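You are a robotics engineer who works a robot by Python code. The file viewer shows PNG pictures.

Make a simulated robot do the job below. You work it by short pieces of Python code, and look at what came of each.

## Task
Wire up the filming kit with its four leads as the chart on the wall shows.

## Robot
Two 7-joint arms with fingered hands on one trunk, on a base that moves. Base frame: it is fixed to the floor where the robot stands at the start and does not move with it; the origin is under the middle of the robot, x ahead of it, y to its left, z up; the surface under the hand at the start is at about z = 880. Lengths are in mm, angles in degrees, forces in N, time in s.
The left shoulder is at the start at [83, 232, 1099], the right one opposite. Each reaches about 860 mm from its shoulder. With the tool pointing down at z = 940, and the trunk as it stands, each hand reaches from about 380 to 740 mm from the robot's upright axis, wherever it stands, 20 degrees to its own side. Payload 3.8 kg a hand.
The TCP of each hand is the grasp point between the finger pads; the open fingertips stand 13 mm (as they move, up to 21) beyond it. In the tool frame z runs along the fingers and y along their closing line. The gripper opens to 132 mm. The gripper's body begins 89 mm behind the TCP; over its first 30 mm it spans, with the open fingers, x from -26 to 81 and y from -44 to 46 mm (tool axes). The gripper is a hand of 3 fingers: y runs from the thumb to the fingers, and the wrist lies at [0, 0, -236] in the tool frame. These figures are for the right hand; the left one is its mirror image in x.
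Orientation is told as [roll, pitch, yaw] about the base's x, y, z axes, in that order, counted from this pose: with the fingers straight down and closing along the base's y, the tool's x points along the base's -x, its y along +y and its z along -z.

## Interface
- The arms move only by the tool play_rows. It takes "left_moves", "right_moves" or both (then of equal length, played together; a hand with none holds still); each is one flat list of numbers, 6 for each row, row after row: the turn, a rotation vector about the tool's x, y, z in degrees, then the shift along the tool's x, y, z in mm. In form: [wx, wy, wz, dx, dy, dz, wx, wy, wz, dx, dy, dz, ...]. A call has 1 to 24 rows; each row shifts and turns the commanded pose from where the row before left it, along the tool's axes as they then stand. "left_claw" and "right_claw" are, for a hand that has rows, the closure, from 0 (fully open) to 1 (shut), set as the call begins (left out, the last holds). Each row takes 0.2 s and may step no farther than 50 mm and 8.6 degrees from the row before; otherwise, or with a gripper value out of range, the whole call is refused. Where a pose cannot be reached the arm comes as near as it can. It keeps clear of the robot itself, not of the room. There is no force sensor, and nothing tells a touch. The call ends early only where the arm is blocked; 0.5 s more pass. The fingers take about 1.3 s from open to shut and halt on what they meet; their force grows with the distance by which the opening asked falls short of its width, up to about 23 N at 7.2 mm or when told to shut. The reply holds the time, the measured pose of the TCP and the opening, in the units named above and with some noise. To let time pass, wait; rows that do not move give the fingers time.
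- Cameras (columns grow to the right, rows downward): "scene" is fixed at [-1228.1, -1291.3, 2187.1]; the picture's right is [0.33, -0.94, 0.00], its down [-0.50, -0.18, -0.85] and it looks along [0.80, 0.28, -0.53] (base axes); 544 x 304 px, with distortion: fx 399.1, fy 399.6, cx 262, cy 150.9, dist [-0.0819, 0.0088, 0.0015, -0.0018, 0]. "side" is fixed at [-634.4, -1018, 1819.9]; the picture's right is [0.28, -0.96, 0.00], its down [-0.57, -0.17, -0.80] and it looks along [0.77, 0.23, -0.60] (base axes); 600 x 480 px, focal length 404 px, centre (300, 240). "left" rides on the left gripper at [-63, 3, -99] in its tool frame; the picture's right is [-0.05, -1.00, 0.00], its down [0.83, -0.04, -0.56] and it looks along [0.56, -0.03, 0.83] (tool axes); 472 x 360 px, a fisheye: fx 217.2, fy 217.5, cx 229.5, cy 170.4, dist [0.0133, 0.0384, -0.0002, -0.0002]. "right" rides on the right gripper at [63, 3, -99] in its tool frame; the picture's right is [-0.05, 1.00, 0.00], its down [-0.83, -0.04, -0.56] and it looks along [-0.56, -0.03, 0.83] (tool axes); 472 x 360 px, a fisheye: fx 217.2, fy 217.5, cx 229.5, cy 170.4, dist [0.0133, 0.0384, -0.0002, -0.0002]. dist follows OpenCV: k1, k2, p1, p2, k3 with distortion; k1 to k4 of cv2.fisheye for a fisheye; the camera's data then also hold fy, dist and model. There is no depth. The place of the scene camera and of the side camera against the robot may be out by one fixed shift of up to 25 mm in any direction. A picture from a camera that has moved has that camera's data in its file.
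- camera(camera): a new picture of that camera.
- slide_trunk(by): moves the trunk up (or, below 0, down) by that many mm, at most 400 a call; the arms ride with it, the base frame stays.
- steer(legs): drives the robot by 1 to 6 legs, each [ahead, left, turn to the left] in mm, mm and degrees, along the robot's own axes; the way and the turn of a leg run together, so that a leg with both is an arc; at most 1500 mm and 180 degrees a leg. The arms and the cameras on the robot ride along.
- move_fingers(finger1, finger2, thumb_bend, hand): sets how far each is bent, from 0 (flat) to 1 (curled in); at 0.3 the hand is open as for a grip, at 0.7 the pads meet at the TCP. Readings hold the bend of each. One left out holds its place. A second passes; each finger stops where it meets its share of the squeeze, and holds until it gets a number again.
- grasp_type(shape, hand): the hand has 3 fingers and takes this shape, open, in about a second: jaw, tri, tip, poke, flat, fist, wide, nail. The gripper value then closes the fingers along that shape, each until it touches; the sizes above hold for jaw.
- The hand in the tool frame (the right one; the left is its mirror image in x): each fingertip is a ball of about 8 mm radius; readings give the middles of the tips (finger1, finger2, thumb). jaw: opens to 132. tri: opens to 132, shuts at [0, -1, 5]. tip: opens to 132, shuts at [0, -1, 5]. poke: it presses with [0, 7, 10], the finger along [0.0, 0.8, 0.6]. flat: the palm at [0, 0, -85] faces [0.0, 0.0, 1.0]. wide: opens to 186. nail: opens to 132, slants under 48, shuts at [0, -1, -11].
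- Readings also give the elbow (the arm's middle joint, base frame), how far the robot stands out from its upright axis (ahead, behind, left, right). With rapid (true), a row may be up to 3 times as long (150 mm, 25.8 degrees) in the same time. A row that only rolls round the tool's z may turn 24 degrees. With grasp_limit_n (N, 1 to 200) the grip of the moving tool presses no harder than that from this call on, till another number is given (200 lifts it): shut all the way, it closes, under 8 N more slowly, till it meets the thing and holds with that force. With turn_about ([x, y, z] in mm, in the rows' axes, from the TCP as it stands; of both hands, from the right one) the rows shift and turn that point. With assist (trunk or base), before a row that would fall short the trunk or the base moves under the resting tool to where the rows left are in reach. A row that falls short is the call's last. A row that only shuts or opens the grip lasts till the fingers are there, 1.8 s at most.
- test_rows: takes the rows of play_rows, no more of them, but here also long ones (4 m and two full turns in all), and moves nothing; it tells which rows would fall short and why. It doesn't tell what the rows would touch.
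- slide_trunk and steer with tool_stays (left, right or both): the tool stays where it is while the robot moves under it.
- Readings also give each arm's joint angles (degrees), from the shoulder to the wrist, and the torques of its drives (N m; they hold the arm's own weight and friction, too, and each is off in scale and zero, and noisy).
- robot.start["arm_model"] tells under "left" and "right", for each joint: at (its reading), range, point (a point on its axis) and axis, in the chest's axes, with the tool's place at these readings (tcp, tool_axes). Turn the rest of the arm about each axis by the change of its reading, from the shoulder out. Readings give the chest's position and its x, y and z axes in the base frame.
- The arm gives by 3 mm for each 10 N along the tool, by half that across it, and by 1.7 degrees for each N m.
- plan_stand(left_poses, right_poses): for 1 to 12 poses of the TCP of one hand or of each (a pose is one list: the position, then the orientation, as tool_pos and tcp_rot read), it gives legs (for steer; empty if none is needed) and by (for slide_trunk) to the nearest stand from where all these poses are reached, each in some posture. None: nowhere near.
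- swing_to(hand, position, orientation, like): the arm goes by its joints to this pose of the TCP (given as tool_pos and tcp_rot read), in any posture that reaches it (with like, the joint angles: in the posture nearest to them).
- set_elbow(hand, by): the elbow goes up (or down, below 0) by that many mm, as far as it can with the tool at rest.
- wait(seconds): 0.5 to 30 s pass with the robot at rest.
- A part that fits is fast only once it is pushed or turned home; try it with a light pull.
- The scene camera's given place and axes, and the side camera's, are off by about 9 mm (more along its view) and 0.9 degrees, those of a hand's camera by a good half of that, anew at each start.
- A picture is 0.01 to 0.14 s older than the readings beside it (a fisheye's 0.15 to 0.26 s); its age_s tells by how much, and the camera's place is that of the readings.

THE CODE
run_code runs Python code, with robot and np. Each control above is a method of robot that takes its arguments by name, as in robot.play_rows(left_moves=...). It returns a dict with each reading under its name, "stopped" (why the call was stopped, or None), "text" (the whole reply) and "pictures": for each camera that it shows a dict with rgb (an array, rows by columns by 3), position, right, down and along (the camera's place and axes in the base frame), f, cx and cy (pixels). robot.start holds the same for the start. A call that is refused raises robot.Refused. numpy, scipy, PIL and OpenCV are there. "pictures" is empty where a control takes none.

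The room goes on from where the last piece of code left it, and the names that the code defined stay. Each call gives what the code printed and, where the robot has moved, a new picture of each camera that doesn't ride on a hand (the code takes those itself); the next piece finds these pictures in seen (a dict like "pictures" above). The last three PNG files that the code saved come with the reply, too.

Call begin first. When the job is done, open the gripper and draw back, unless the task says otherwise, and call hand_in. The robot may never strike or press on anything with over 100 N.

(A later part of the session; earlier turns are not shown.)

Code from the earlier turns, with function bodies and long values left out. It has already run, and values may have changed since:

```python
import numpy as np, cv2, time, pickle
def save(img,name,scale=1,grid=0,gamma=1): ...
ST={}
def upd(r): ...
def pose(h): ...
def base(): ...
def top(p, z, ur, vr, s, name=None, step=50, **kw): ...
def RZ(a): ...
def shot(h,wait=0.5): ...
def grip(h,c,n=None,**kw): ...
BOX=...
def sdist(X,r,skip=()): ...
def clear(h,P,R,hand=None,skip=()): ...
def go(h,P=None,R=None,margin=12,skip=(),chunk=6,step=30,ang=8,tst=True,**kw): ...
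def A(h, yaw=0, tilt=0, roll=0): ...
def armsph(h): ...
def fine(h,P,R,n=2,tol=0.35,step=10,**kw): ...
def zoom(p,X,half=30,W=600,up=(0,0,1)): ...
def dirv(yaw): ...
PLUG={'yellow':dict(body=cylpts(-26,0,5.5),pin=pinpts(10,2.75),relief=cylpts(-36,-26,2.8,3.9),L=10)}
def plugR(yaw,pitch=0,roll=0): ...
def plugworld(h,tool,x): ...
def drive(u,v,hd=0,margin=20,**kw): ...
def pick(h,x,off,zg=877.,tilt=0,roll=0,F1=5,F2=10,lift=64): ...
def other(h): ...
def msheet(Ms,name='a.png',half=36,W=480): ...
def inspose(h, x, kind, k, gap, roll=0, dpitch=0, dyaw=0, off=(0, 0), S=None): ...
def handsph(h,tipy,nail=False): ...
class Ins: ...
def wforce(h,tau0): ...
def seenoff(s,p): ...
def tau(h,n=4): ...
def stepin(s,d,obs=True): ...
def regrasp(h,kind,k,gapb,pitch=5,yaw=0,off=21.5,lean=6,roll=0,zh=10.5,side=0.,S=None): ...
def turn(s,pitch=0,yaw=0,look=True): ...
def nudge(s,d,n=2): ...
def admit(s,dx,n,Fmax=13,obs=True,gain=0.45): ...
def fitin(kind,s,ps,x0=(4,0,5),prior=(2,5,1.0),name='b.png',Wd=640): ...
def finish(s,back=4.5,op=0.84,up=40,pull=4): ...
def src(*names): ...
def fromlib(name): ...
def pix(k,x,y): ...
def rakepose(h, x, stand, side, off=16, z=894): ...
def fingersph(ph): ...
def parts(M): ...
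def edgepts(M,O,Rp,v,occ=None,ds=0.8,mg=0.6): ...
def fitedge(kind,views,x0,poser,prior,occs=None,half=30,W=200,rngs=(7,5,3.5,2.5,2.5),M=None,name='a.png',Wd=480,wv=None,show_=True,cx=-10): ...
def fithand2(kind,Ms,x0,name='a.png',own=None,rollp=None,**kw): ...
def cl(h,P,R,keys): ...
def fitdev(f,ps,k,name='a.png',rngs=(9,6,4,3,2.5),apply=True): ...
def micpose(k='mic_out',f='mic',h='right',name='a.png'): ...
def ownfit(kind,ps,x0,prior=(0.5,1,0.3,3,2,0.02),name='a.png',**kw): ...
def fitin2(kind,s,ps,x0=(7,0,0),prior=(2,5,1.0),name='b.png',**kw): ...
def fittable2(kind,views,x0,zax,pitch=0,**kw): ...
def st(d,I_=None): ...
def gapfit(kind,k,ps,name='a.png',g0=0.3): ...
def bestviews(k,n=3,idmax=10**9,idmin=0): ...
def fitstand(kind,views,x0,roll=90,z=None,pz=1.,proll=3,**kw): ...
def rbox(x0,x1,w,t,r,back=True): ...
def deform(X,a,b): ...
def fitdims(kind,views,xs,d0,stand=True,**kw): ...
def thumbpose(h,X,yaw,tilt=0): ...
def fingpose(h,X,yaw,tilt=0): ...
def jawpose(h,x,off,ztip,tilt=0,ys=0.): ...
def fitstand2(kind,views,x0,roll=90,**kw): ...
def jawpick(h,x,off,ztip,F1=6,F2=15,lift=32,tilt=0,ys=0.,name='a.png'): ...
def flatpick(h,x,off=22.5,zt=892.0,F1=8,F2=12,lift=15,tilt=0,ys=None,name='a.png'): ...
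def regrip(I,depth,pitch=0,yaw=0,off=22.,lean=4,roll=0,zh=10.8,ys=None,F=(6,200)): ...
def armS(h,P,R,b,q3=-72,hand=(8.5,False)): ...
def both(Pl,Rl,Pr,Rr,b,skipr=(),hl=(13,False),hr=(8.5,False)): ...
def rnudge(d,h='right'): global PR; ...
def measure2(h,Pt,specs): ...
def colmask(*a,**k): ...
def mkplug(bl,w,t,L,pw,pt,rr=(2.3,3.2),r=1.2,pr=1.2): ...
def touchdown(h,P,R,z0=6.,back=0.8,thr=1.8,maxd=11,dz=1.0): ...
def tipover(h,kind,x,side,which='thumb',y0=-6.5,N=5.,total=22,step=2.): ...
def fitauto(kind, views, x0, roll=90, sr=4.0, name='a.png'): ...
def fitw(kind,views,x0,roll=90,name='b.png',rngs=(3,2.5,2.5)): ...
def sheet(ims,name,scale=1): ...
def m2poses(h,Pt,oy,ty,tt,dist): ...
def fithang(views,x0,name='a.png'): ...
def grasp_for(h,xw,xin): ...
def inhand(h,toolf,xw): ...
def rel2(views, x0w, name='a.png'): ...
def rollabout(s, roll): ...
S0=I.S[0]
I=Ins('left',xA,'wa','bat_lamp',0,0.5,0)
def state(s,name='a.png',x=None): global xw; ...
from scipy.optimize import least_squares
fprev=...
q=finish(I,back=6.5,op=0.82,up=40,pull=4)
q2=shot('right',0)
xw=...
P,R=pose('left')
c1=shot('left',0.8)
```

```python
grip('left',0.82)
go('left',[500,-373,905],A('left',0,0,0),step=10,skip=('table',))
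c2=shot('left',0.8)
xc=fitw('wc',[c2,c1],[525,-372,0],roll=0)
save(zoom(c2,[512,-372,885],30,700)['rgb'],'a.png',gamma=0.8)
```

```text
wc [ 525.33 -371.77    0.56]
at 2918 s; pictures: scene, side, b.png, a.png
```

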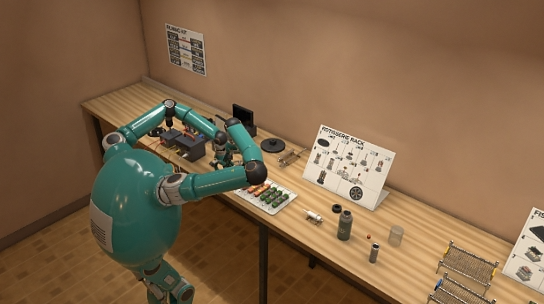

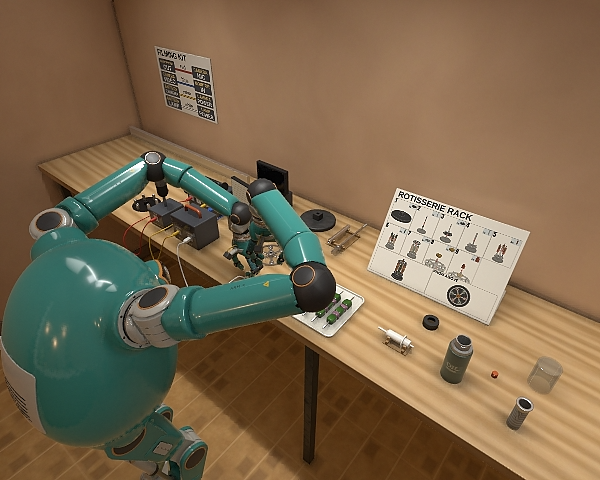

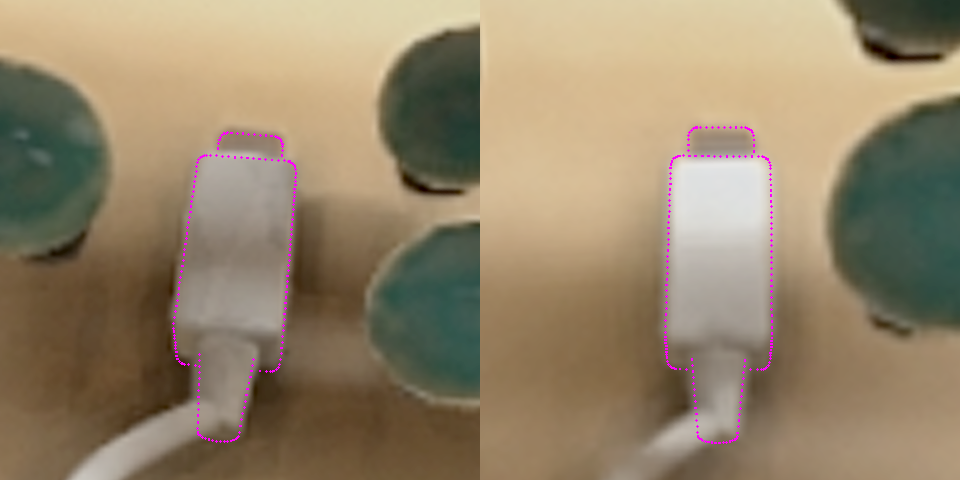

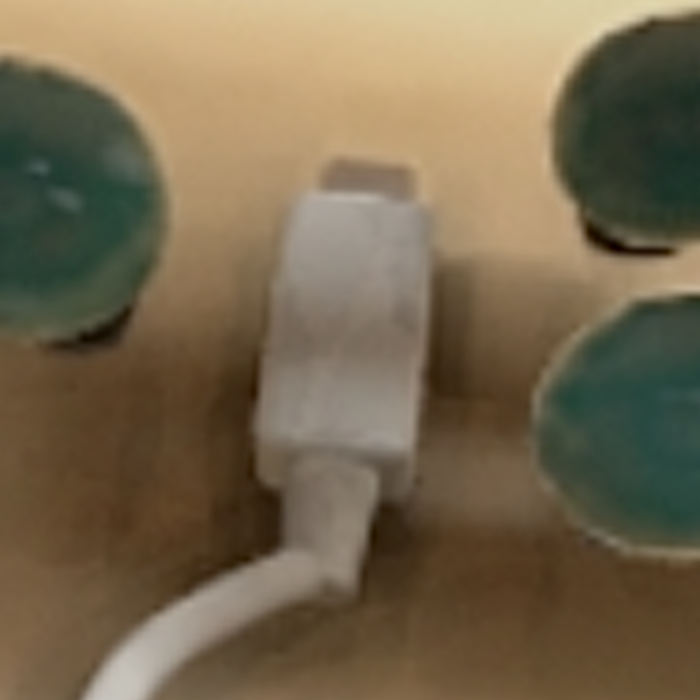

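```python
d=pick('left',[xc[0]+0.2,xc[1],xc[3]],23.4,zg=876.5,tilt=0.8,roll=1.0,F1=5,F2=9,lift=16)
xC=ownfit('wc',[d],np.array([23,1.8,9,-1,0,2.]),prior=(2,1,0.3,3,2,2),name='c.png')
```

```text
down [ 503.  -372.1  876.9] [ 502.1 -373.     0. ]
shut 8.5 [[-12.2, 10.7, -11.6], [12.7, 11.5, -11.3], [0.4, -14.4, -12.3]]
lifted 8.4 [[-12.2, 10.7, -11.6], [12.7, 11.5, -11.3], [0.4, -14.4, -12.3]]
firm 6.6 [[-12.3, 9.7, -11.1], [12.7, 11.5, -11.3], [0.8, -14.3, -11.7]]
own [20.99  4.33  8.92  7.37 -2.16  2.27] tip [27.33  5.15  8.67] was [29.4   1.69  9.  ]
at 2928 s; pictures: scene, side, a.png, c.png
```

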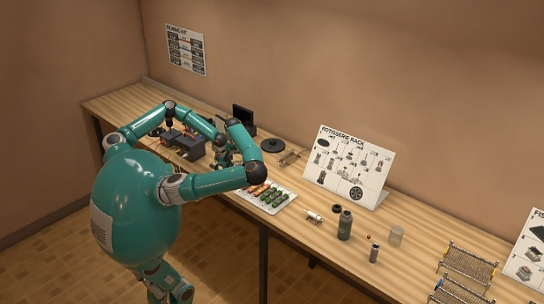

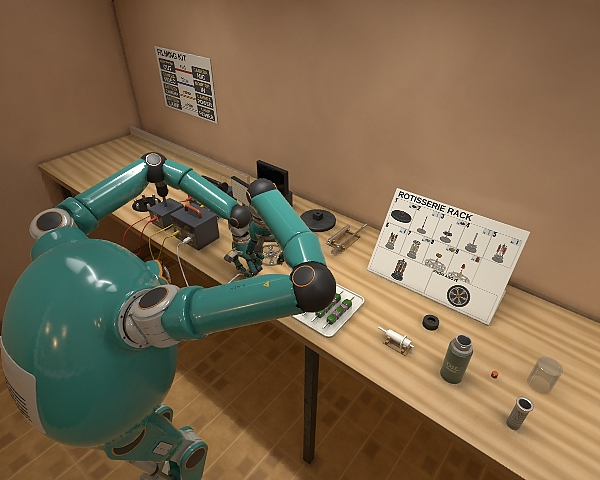

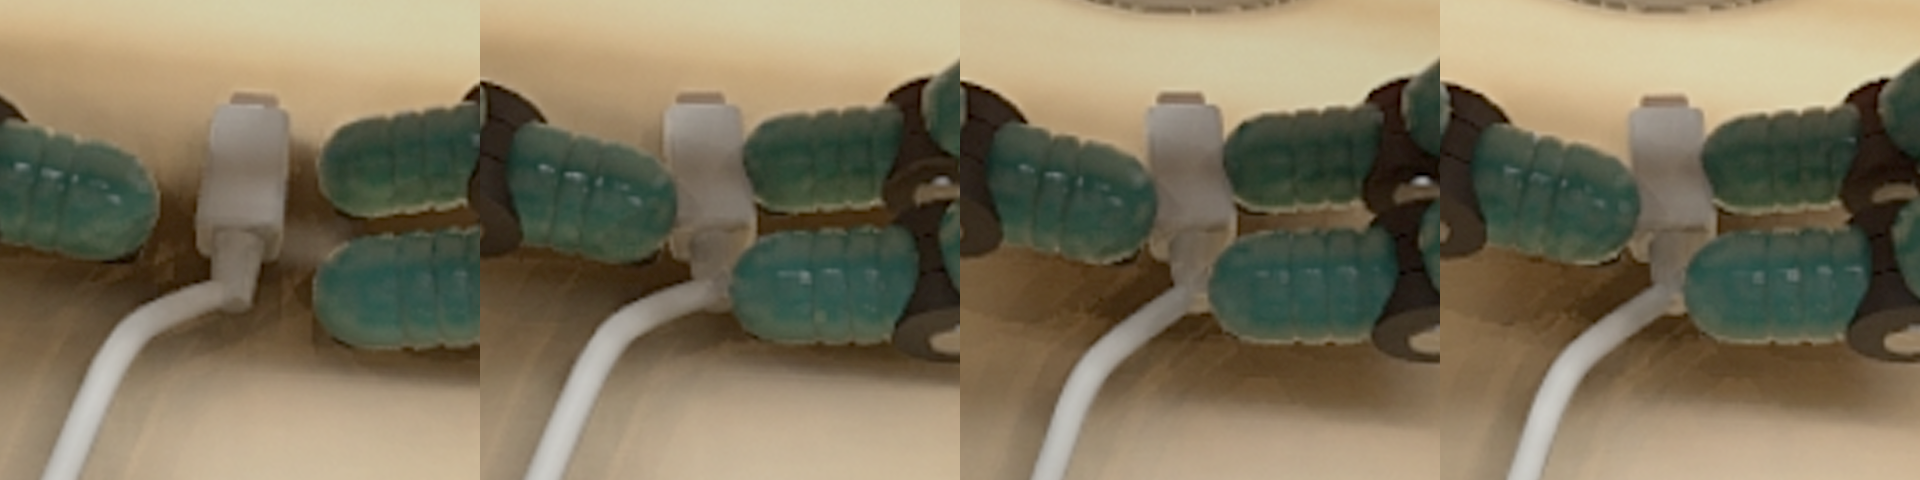

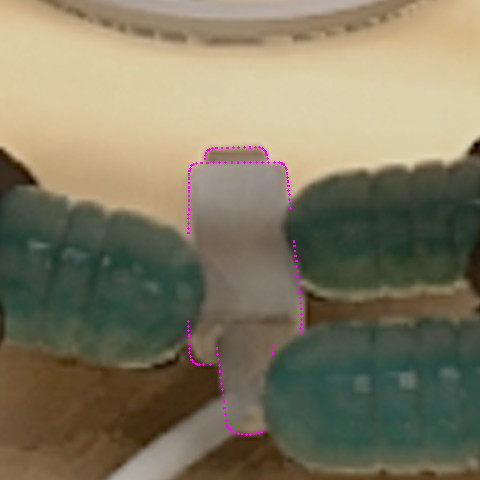

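```python
go('left',[480,-350,950],A('left',-5,0,0),step=12,ang=5,skip=('table',))
go('left',[440,-270,1040],A('left',-15,4,0),step=15,ang=6)
go('right',[420,-440,1040],A('right',70,30,0),step=20,ang=7)
MC=measure2('left',[440,-260,1060],((70,25,8,190),(85,55,12,190),(88,85,10,190)))
xC=fithand2('wc',MC,xC,own=[MC[-1][1]]); print(xC.round(2))
xC=fithand2('wc',MC,xC[:6],own=[MC[-1][1]])[:6]; print(xC.round(2))
msheet([MC],'b.png',half=26,W=450)
```

```text
42.3 6.5 36.5
45.2 6.5 36.5
51.6 6.5 36.5
left [21.88  4.54  8.84  8.52  0.77 -0.25] view offs [-0.07 -0.12  0.11  0.01 -0.16  0.26] tip [28.21  5.49  8.92]
[21.88  4.54  8.84  8.52  0.77 -0.25 -0.07 -0.12  0.11  0.01 -0.16  0.26]
left [21.94  4.54  8.79  8.49  1.04 -0.17] view offs [-0.15 -0.17  0.12  0.09 -0.11  0.32] tip [28.27  5.48  8.9 ]
[21.94  4.54  8.79  8.49  1.04 -0.17]
at 2942 s; pictures: scene, side, a.png, b.png
```

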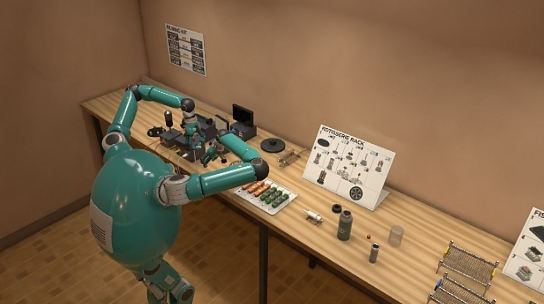

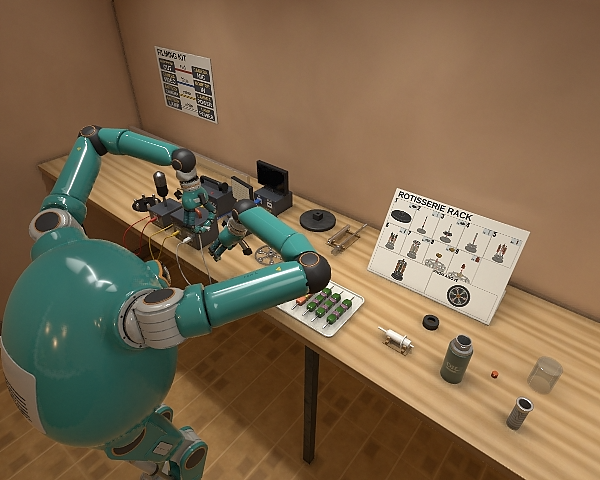

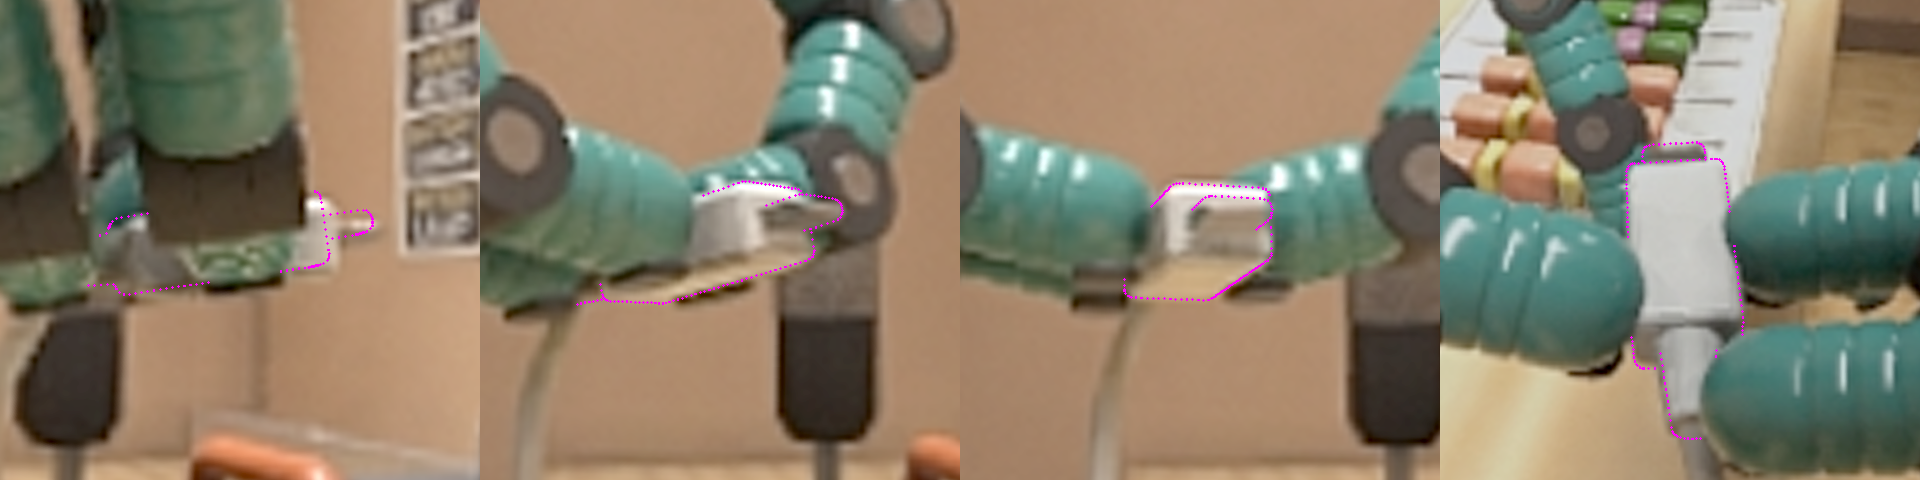

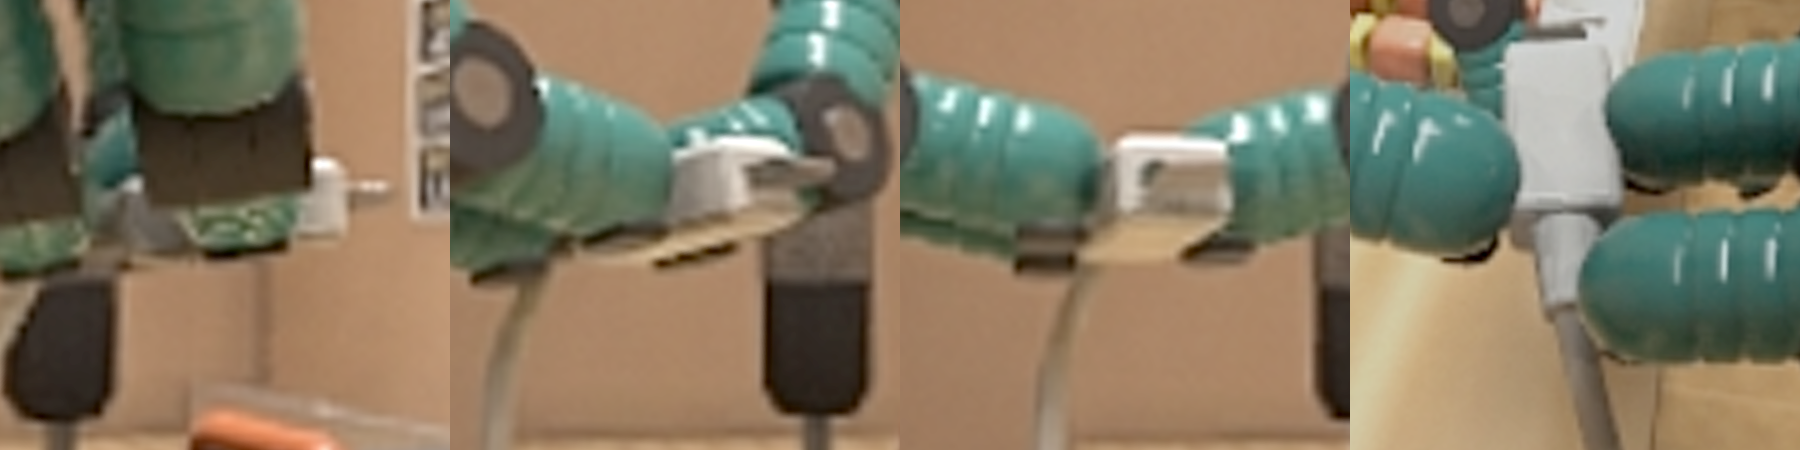

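```python
xC2=fithand2('wc',MC,np.array([22.9,4.6,8.0,8.5,-0.5,0]),own=[MC[-1][1]]); print(xC2.round(2))
xC=xC2[:6]
for gap,up in ((25,60),(14,30),(14,0),(10,0),(5,0),(0,0),(-6.4,0)):
    P,R=inspose('left',xC,'wc','lamp_pow',gap); print(gap,(P+[0,0,up]).round(1),clear('left',P+[0,0,up],R,hand=(13.,True)))
P,R=inspose('left',xC,'wc','lamp_pow',-6.4)
for b_ in ([150,-300,0.],[170,-330,0.],[150,-350,0.],[120,-350,0.]):
    for ro in (-50,-60):
        print(b_,ro,both(P,R,[779,-172,945],A('right',-7.6,0,ro),np.array(b_)),clear('right',np.array([779,-172,945.]),A('right',-7.6,0,ro),hand=(8.5,False)))
```

```text
left [22.43  4.42  8.03  8.02 -1.13 -0.9 ] view offs [-0.44 -0.39  0.42  0.43  0.15  0.05] tip [28.77  5.32  7.91]
[22.43  4.42  8.03  8.02 -1.13 -0.9  -0.44 -0.39  0.42  0.43  0.15  0.05]
25 [ 597.9 -148.4  976.5] (0.5, 'bat', [0, -19, -13])
14 [ 608.8 -149.8  946.5] (11.4, 'bat', [0, -19, -13])
14 [ 608.8 -149.8  916.5] (8.7, 'bath', [-70, -4, -110])
10 [ 612.8 -150.3  916.5] (9.2, 'bath', [-70, -4, -110])
5 [ 617.7 -151.   916.5] (9.8, 'bath', [-70, -4, -110])
0 [ 622.7 -151.7  916.5] (10.7, 'bath', [-70, -4, -110])
-6.4 [ 629.  -152.5  916.5] (4.8, 'lamp', [12, 13, -12])
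[150, -300, 0.0] -50 {'ql': [89, 55, -72, 101, 88, -87, -40], 'el': np.float64(0.0), 'qr': [93, 22, -72, 46, 124, -50, -57], 'er': np.float64(0.0), 'd': 63, 'al': (24, 'michead'), 'ar': (89, 'panel')} (0.1, 'panel', [63, 10, -101])
[150, -300, 0.0] -60 {'ql': [89, 55, -72, 101, 88, -87, -40], 'el': np.float64(0.0), 'qr': [89, 25, -72, 48, 137, -44, -69], 'er': np.float64(0.0), 'd': 72, 'al': (24, 'michead'), 'ar': (110, 'panel')} (1.3, 'lamp', [12, 13, 0])
[170, -330, 0.0] -50 {'ql': [88, 61, -72, 108, 88, -86, -40], 'el': np.float64(0.0), 'qr': [93, 21, -72, 51, 119, -46, -51], 'er': np.float64(0.0), 'd': 63, 'al': (28, 'michead'), 'ar': (89, 'panel')} (0.1, 'panel', [63, 10, -101])
[170, -330, 0.0] -60 {'ql': [88, 61, -72, 108, 88, -86, -40], 'el': np.float64(0.0), 'qr': [89, 24, -72, 54, 132, -39, -63], 'er': np.float64(0.0), 'd': 72, 'al': (28, 'michead'), 'ar': (110, 'panel')} (1.3, 'lamp', [12, 13, 0])
[150, -350, 0.0] -50 {'ql': [88, 62, -72, 103, 89, -85, -45], 'el': np.float64(0.0), 'qr': [96, 12, -72, 33, 126, -51, -60], 'er': np.float64(0.0), 'd': 63, 'al': (41, 'panel'), 'ar': (89, 'panel')} (0.1, 'panel', [63, 10, -101])
[150, -350, 0.0] -60 {'ql': [88, 62, -72, 103, 89, -85, -45], 'el': np.float64(0.0), 'qr': [92, 16, -72, 38, 137, -44, -70], 'er': np.float64(0.0), 'd': 72, 'al': (41, 'panel'), 'ar': (110, 'panel')} (1.3, 'lamp', [12, 13, 0])
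[120, -350, 0.0] -50 {'ql': [88, 59, -72, 95, 89, -86, -50], 'el': np.float64(0.0), 'qr': [100, 3, -75, 11, 136, -57, -72], 'er': np.float64(12.8), 'd': 63, 'al': (41, 'panel'), 'ar': (88, 'panel')} (0.1, 'panel', [63, 10, -101])
[120, -350, 0.0] -60 {'ql': [88, 59, -72, 95, 89, -86, -50], 'el': np.float64(0.0), 'qr': [96, 4, -74, 11, 147, -55, -82], 'er': np.float64(8.1), 'd': 72, 'al': (41, 'panel'), 'ar': (109, 'panel')} (1.3, 'lamp', [12, 13, 0])
at 2942 s; pictures: a.png
```

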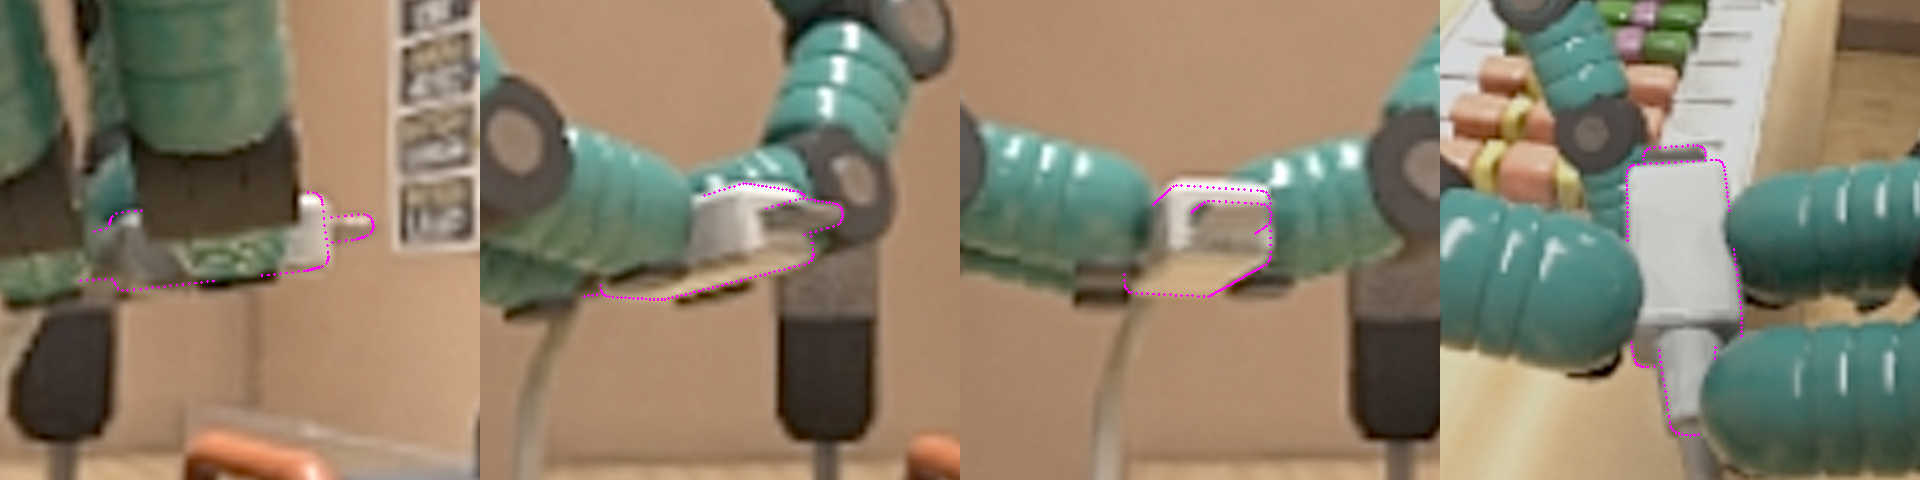

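```python
Lc=np.array([704.7,-161.5,0]); nL=dirv(-7.6); tL=RZ(-7.6)@[0,1,0]
def bracepose(R,lat,z,gap=0.):
    S=handsph('right',8.5,False); X=S[:,:3]@R.T; r=S[:,3]
    P=Lc+nL*80+tL*lat+[0,0,z]
    for i in range(40):
        W=P+X-Lc; a=W@nL; b=W@tL; zz=W[:,2]
        d=np.sqrt(np.maximum(a-53.5,0)**2+np.maximum(abs(b)-43.5,0)**2+np.maximum(zz-956,0)**2)-r
        k=d.argmin(); P=P-nL*np.clip(d[k]-gap,-3,3)
    return P,S[k,:3].round(),(b[k].round(),zz[k].round())
res=[]
bb=np.array([165,-335,0.])
for yw in (-7.6,10,25,40):
    for tl in (-20,-10,0):
        for ro in (-50,-62,-72):
            R=A('right',yw,tl,ro)
            Pb,k,cz=bracepose(R,4,938)
            c=clear('right',Pb,R,hand=(8.5,False),skip=('lamp',))
            o=both(*inspose('left',xC,'wc','lamp_pow',-6.4),Pb,R,bb)
            print(yw,tl,ro,Pb.round(),k,cz,c[:2],o['qr'],o['er'],o['d'],o['ar'])
```

```text
-7.6 -20 -50 [ 779. -167.  938.] [12.  8.  4.] (np.float64(10.0), np.float64(944.0)) (33.3, 'panel') [98, 5, -76, 11, 143, -74, -76] 37.5 96 (109, 'panel')
-7.6 -20 -62 [ 779. -167.  938.] [12.  8.  4.] (np.float64(8.0), np.float64(945.0)) (23.2, 'table') [94, 6, -76, 11, 154, -73, -86] 33.9 105 (88, 'stand')
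-7.6 -20 -72 [ 779. -167.  938.] [12.  8.  4.] (np.float64(7.0), np.float64(946.0)) (13.8, 'table') [91, 6, -75, 11, 162, -73, -95] 35.4 106 (64, 'stand')
-7.6 -10 -50 [ 779. -167.  938.] [12.  8.  4.] (np.float64(11.0), np.float64(943.0)) (13.4, 'panel') [98, 4, -74, 11, 138, -68, -74] 6.7 78 (100, 'panel')
-7.6 -10 -62 [ 779. -167.  938.] [12.  8.  4.] (np.float64(10.0), np.float64(944.0)) (24.1, 'table') [94, 5, -73, 11, 150, -66, -86] 2.7 90 (87, 'stand')
-7.6 -10 -72 [ 779. -167.  938.] [12.  8.  4.] (np.float64(9.0), np.float64(945.0)) (14.3, 'table') [90, 5, -73, 11, 161, -66, -96] 4.4 92 (61, 'stand')
-7.6 0 -50 [ 779. -167.  938.] [12. 19. -7.] (np.float64(11.0), np.float64(957.0)) (-4.6, 'panel') [93, 18, -72, 46, 121, -47, -53] 0.0 60 (84, 'panel')
-7.6 0 -62 [ 779. -167.  938.] [12. 17. -5.] (np.float64(8.0), np.float64(955.0)) (12.8, 'panel') [88, 21, -72, 49, 136, -39, -68] 0.0 68 (109, 'panel')
-7.6 0 -72 [ 779. -167.  938.] [12. 17. -5.] (np.float64(5.0), np.float64(956.0)) (14.5, 'table') [84, 21, -72, 48, 154, -38, -86] 0.0 70 (78, 'wheel')
10 -20 -50 [ 780. -168.  938.] [12.  8.  4.] (np.float64(5.0), np.float64(944.0)) (23.8, 'scr') [99, 5, -76, 11, 141, -83, -86] 81.8 106 (107, 'panel')
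10 -20 -62 [ 780. -167.  938.] [12.  8.  4.] (np.float64(4.0), np.float64(945.0)) (23.2, 'table') [96, 6, -77, 11, 152, -82, -93] 83.1 109 (98, 'stand')
10 -20 -72 [ 779. -167.  938.] [12.  8.  4.] (np.float64(3.0), np.float64(946.0)) (13.8, 'table') [93, 6, -78, 11, 162, -83, -99] 87.0 111 (75, 'stand')
10 -10 -50 [ 780. -168.  938.] [12.  8.  4.] (np.float64(7.0), np.float64(943.0)) (36.7, 'table') [99, 4, -75, 11, 140, -76, -86] 50.3 99 (106, 'panel')
10 -10 -62 [ 780. -167.  938.] [12.  8.  4.] (np.float64(6.0), np.float64(944.0)) (24.1, 'table') [95, 6, -75, 11, 151, -76, -93] 51.8 103 (95, 'stand')
10 -10 -72 [ 780. -167.  938.] [12.  8.  4.] (np.float64(5.0), np.float64(945.0)) (14.3, 'table') [92, 6, -76, 11, 161, -77, -99] 56.2 107 (70, 'stand')
10 0 -50 [ 780. -168.  938.] [12. 17. -5.] (np.float64(7.0), np.float64(954.0)) (24.5, 'panel') [99, 4, -75, 11, 139, -70, -85] 18.9 90 (102, 'panel')
10 0 -62 [ 780. -168.  938.] [12.  8.  4.] (np.float64(8.0), np.float64(943.0)) (24.4, 'table') [95, 5, -75, 11, 152, -70, -94] 20.6 96 (90, 'stand')
10 0 -72 [ 780. -167.  938.] [12.  8.  4.] (np.float64(7.0), np.float64(945.0)) (14.5, 'table') [91, 6, -75, 11, 162, -71, -100] 25.4 100 (65, 'stand')
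25 -20 -50 [ 780. -167.  938.] [12.  8.  4.] (np.float64(2.0), np.float64(944.0)) (2.7, 'scr') [100, 4, -77, 11, 140, -89, -94] 117.5 106 (99, 'panel')
25 -20 -62 [ 779. -167.  938.] [12.  8.  4.] (np.float64(1.0), np.float64(945.0)) (5.6, 'scr') [97, 6, -80, 11, 152, -90, -99] 123.2 111 (109, 'stand')
25 -20 -72 [ 778. -167.  938.] [12.  8.  4.] (np.float64(-1.0), np.float64(946.0)) (4.9, 'scr') [95, 6, -81, 11, 161, -91, -103] 129.6 113 (86, 'stand')
25 -10 -50 [ 781. -168.  938.] [12.  8.  4.] (np.float64(3.0), np.float64(943.0)) (21.5, 'scr') [100, 4, -76, 11, 139, -83, -95] 86.5 100 (102, 'panel')
25 -10 -62 [ 780. -168.  938.] [12.  8.  4.] (np.float64(2.0), np.float64(944.0)) (19.8, 'scr') [96, 6, -77, 11, 151, -84, -99] 92.7 107 (104, 'stand')
25 -10 -72 [ 779. -167.  938.] [12.  8.  4.] (np.float64(1.0), np.float64(945.0)) (14.3, 'table') [94, 6, -79, 11, 161, -85, -103] 99.6 111 (80, 'stand')
25 0 -50 [ 781. -168.  938.] [12.  8.  4.] (np.float64(5.0), np.float64(942.0)) (37.1, 'table') [99, 4, -75, 11, 139, -77, -95] 55.3 94 (104, 'panel')
25 0 -62 [ 780. -168.  938.] [12.  8.  4.] (np.float64(4.0), np.float64(943.0)) (24.4, 'table') [96, 6, -75, 11, 150, -78, -100] 62.0 101 (98, 'stand')
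25 0 -72 [ 780. -167.  938.] [12.  8.  4.] (np.float64(3.0), np.float64(945.0)) (14.5, 'table') [92, 6, -76, 11, 160, -79, -103] 69.3 107 (74, 'stand')
40 -20 -50 [ 779. -167.  938.] [12.  8.  4.] (np.float64(-2.0), np.float64(944.0)) (-27.0, 'scr') [102, 3, -80, 11, 138, -96, -104] 149.9 105 (85, 'panel')
40 -20 -62 [ 778. -167.  938.] [12.  8.  4.] (np.float64(-3.0), np.float64(945.0)) (-19.6, 'scr') [99, 4, -82, 11, 150, -97, -107] 160.5 111 (105, 'panel')
40 -20 -72 [ 777. -167.  938.] [12.  8.  4.] (np.float64(-4.0), np.float64(946.0)) (-13.8, 'scr') [97, 5, -84, 11, 159, -99, -108] 169.9 114 (99, 'stand')
40 -10 -50 [ 780. -168.  938.] [12.  8.  4.] (np.float64(-0.0), np.float64(943.0)) (-2.2, 'scr') [101, 4, -78, 11, 138, -90, -104] 120.4 101 (93, 'panel')
40 -10 -62 [ 779. -167.  938.] [12.  8.  4.] (np.float64(-1.0), np.float64(944.0)) (3.4, 'scr') [98, 5, -80, 11, 150, -92, -106] 131.6 109 (115, 'panel')
40 -10 -72 [ 778. -167.  938.] [12.  8.  4.] (np.float64(-2.0), np.float64(945.0)) (0.7, 'scr') [95, 6, -82, 11, 160, -93, -108] 141.3 113 (91, 'stand')
40 0 -50 [ 781. -168.  938.] [12.  8.  4.] (np.float64(1.0), np.float64(942.0)) (21.5, 'scr') [100, 4, -76, 11, 138, -84, -104] 90.7 96 (100, 'panel')
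40 0 -62 [ 780. -168.  938.] [12.  8.  4.] (np.float64(1.0), np.float64(943.0)) (14.7, 'scr') [97, 6, -78, 11, 150, -86, -106] 102.2 105 (108, 'stand')
40 0 -72 [ 779. -167.  938.] [12.  8.  4.] (np.float64(-0.0), np.float64(945.0)) (12.9, 'scr') [94, 6, -80, 11, 160, -88, -107] 112.2 111 (84, 'stand')
at 2942 s; pictures: none, as the robot has not moved
```

```python
Rb=A('right',0,-4,-62); Pb,k,cz=bracepose(Rb,4,938); print(Pb.round(1),k,cz,clear('right',Pb,Rb,hand=(8.5,False),skip=('lamp',)))
for bb in ([165,-320,8.],[170,-310,0.],[170,-330,5.]):
    print(bb,both(*inspose('left',xC,'wc','lamp_pow',-6.4),Pb,Rb,np.array(bb)))
go('right',[450,-470,1060],A('right',40,15,0),step=20,ang=7)
go('left',[470,-250,1010],A('left',-15,0,0),step=15,ang=6)
go('right',[560,-500,1060],A('right',0,0,-20),step=20,ang=7)
go('left',[545,-245,965],A('left',-12,0,0),step=12,ang=6)
drive(168,-325,5,tool_stays='both')
print(base(),pose('left')[0].round(),pose('right')[0].round(),ST['left_joint angles'],ST['right_joint angles'])
q=shot('left'); q2=shot('right',0); sheet([q['rgb'],q2['rgb']],'b.png',1.6)
```

```text
[ 779.2 -167.4  938. ] [12.  8.  4.] (np.float64(10.0), np.float64(944.0)) (24.3, 'table', [0, -48, -41])
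[165, -320, 8.0] {'ql': [91, 47, -72, 97, 87, -88, -45], 'el': np.float64(0.0), 'qr': [86, 30, -72, 47, 145, -52, -79], 'er': np.float64(0.0), 'd': 92, 'al': (36, 'michead'), 'ar': (84, 'stand')}
[170, -310, 0.0] {'ql': [89, 58, -72, 107, 88, -86, -38], 'el': np.float64(0.0), 'qr': [91, 14, -72, 26, 147, -63, -85], 'er': np.float64(0.0), 'd': 92, 'al': (20, 'michead'), 'ar': (84, 'stand')}
[170, -330, 5.0] {'ql': [90, 54, -72, 102, 87, -87, -43], 'el': np.float64(0.0), 'qr': [88, 23, -72, 40, 145, -55, -80], 'er': np.float64(0.0), 'd': 92, 'al': (32, 'michead'), 'ar': (84, 'stand')}
move off by [-2.   1.  -2.3] 0.2
[ 168.57509877 -324.96565369    5.2       ] [ 546. -246.  967.] [ 558. -498. 1059.] [122.8, 46.4, -101.9, 113.1, 108.5, -65.3, -23.4] [100.3, 91.6, -72.3, 124.2, 118.9, -72.7, -31.1]
at 2957 s; pictures: scene, side, b.png
```

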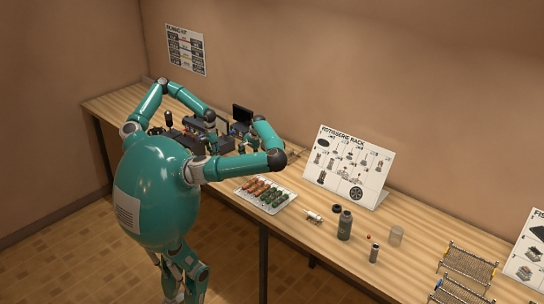

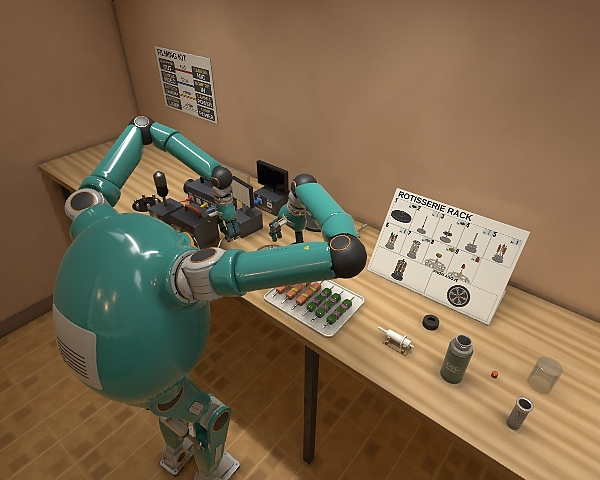

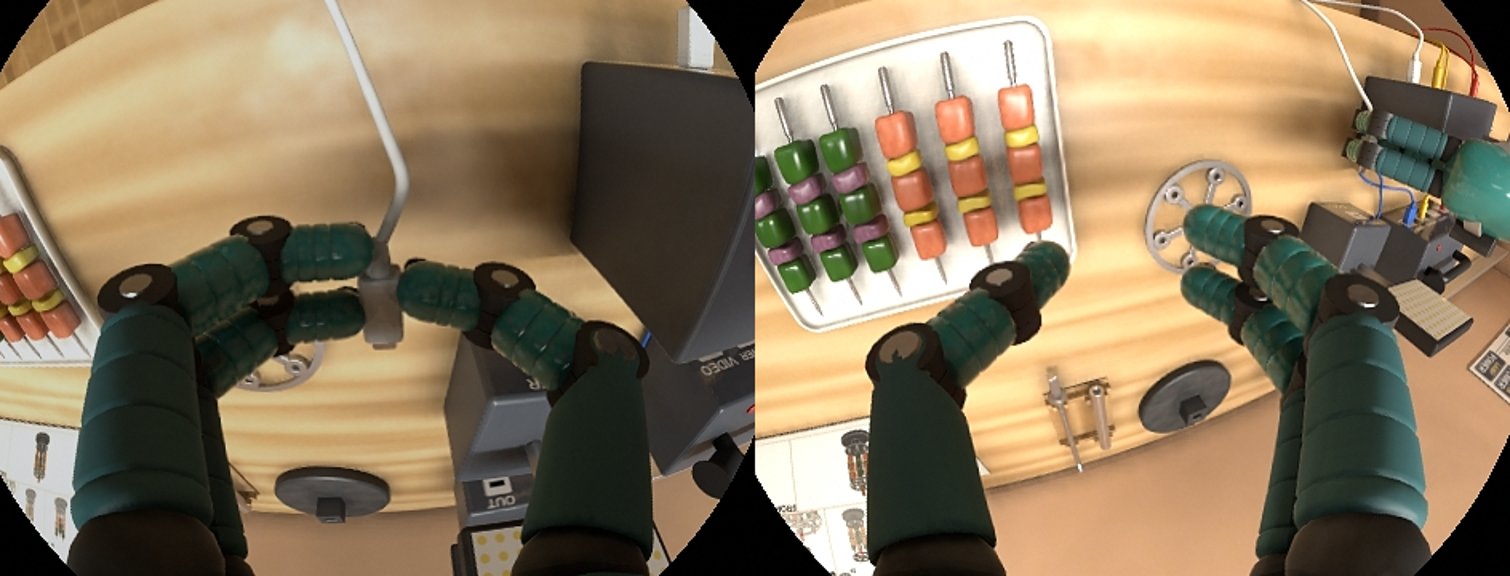

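```python
print(ST['right_shape']); grip('right',1.0,grasp_limit_n=200)
print(go('right',[730,-390,1030],A('right',0,-2,-45),step=20,ang=6))
print(go('right',[785,-270,955],Rb,step=15,ang=5))
a=shot('right')
print(go('right',Pb+nL*12+[0,-40,3],Rb,step=10,margin=6))
b_=shot('right')
sheet([a['rgb'],b_['rgb']],'b.png',1.6)
print(ST['right_joint angles'],pose('right')[0].round(1),b_['toolf'][0].round(1))
```

```text
jaw
(122.6, 'skew', [0, -48, -41])
(41.3, 'table', [0, -48, -41])
(17.7, 'lamp', [12, 2, 4])
[84.1, 24.3, -60.5, 36.3, 134.6, -62.5, -80.3] [ 792.1 -209.   938.5] [ 791.8 -208.7  939.3]
at 2968 s; pictures: scene, side, b.png
```

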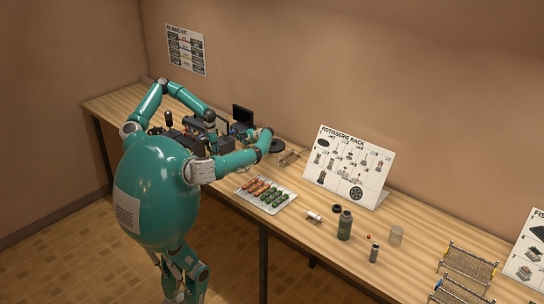

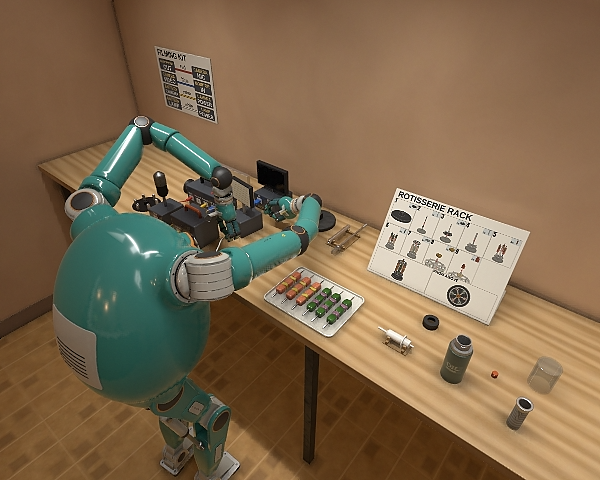

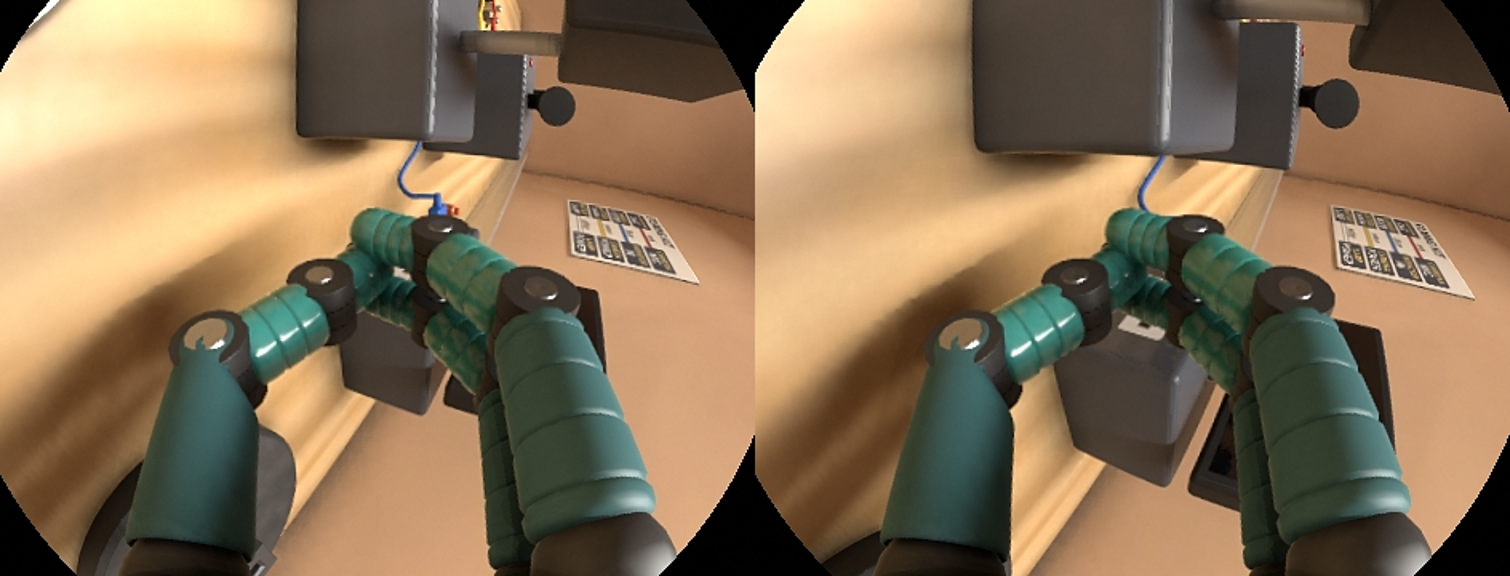

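```python
print(go('right',Pb+nL*9,Rb,step=8,margin=5))
a=fine('right',Pb+nL*7,Rb,n=2,step=4); print(a['toolf'][0].round(1),(Pb+nL*7).round(1),ST['right_joint angles'])
upd(robot.wait(seconds=0.5)); PR,RR=pose('right'); TR0=tau('right')
for i in range(9):
    f=rnudge(-nL*1.2)
    if f@nL<-1.6: break
b_=shot('right'); print(b_['toolf'][0].round(1)); sheet([a['rgb'],b_['rgb']],'b.png',1.6)
```

```text
(9.4, 'lamp', [12, 2, 4])
[ 785.8 -167.5  938.1] [ 786.1 -168.3  938. ] [87.2, 17.7, -62.6, 28.6, 137.0, -62.1, -81.9]
   R [ 784.9 -168.7  937.8] read [ 785.2 -167.9  936.8] F [ 0.1  0.3 -0.2]
   R [ 783.7 -168.6  937.8] read [ 784.1 -167.   938.5] F [-0.  -0.4  0.1]
   R [ 782.5 -168.4  937.8] read [ 783.5 -166.7  937.5] F [ 0.1  0.3 -0.1]
   R [ 781.3 -168.2  937.8] read [ 782.2 -168.6  937.4] F [ 0.1 -0.2  0.1]
   R [ 780.1 -168.1  937.8] read [ 780.4 -166.5  938.2] F [-0.   0.4 -0.3]
   R [ 778.9 -167.9  937.8] read [ 780.5 -166.3  938.1] F [-2.4 -0.1 -0.1]
[ 779.4 -166.3  938.4]
at 2982 s; pictures: scene, side, b.png
```

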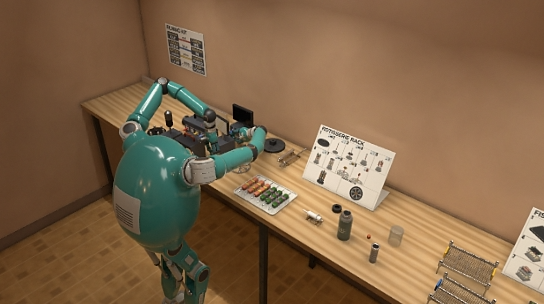

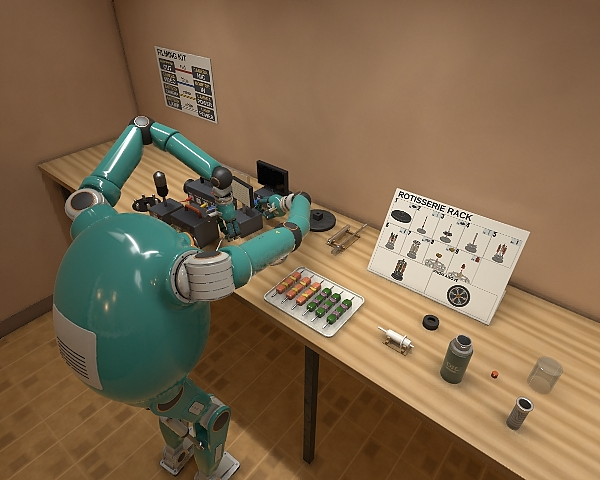

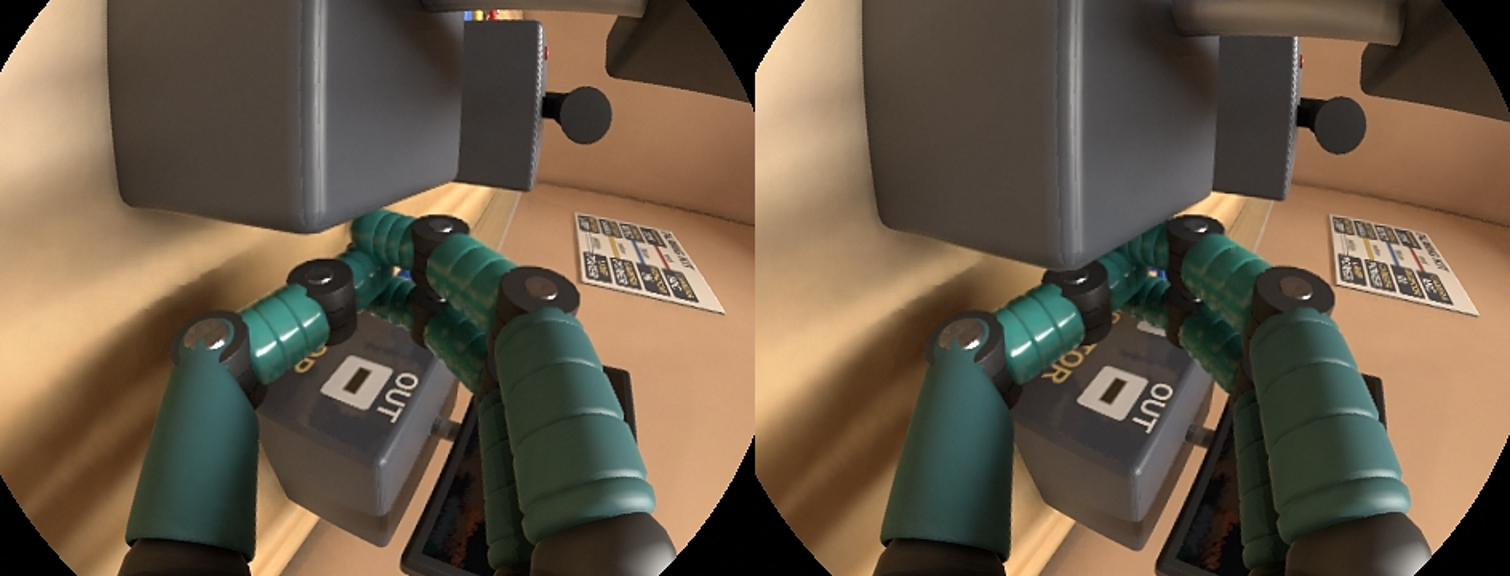

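```python
P,R=inspose('left',xC,'wc','lamp_pow',13)
print(go('left',[603,-215,945],R,step=12,ang=5,margin=8))
print(go('left',P+[0,-25,10],R,step=8,ang=5,margin=7))
print(go('left',P,R,step=6,ang=5,margin=6))
I=Ins('left',xC,'wc','lamp_pow'); I.look()
print('right F',wforce('right',TR0).round(1),ST['left_joint angles'],sdist(*armsph('left')))
xC2=ownfit('wc',[I.p],xC,name='c.png')
sheet([I.p['rgb']],'b.png',2); I.sheet(1)
```

```text
(27.4, 'lamp', [0, -33, -16])
move off by [0.6 0.9 3. ] 0.3
(16.0, 'bat', [0, -42, -63])
move off by [ 2.2  0.5 -3.3] 0.4
(8.8, 'bath', [-70, -4, -110])
tip(depth,left,up): est [-11.23  -1.31  -3.39] seen [-11.23  -1.31  -3.39] read [-10.97  -0.67  -3.07] plate [-0.64  0.53] rms 7 vis 0.91 open 6.5
right F [-2.5  0.5 -0.2] [114.8, 54.7, -107.2, 106.0, 102.0, -62.5, -42.5] (np.float64(56.20345163552642), 'panel', np.int64(27))
own [22.81  4.35  8.19  6.98  2.08 -0.9 ] tip [29.15  5.13  8.42] was [28.77  5.32  7.91]
at 2987 s; pictures: scene, side, c.png, b.png, a.png
```

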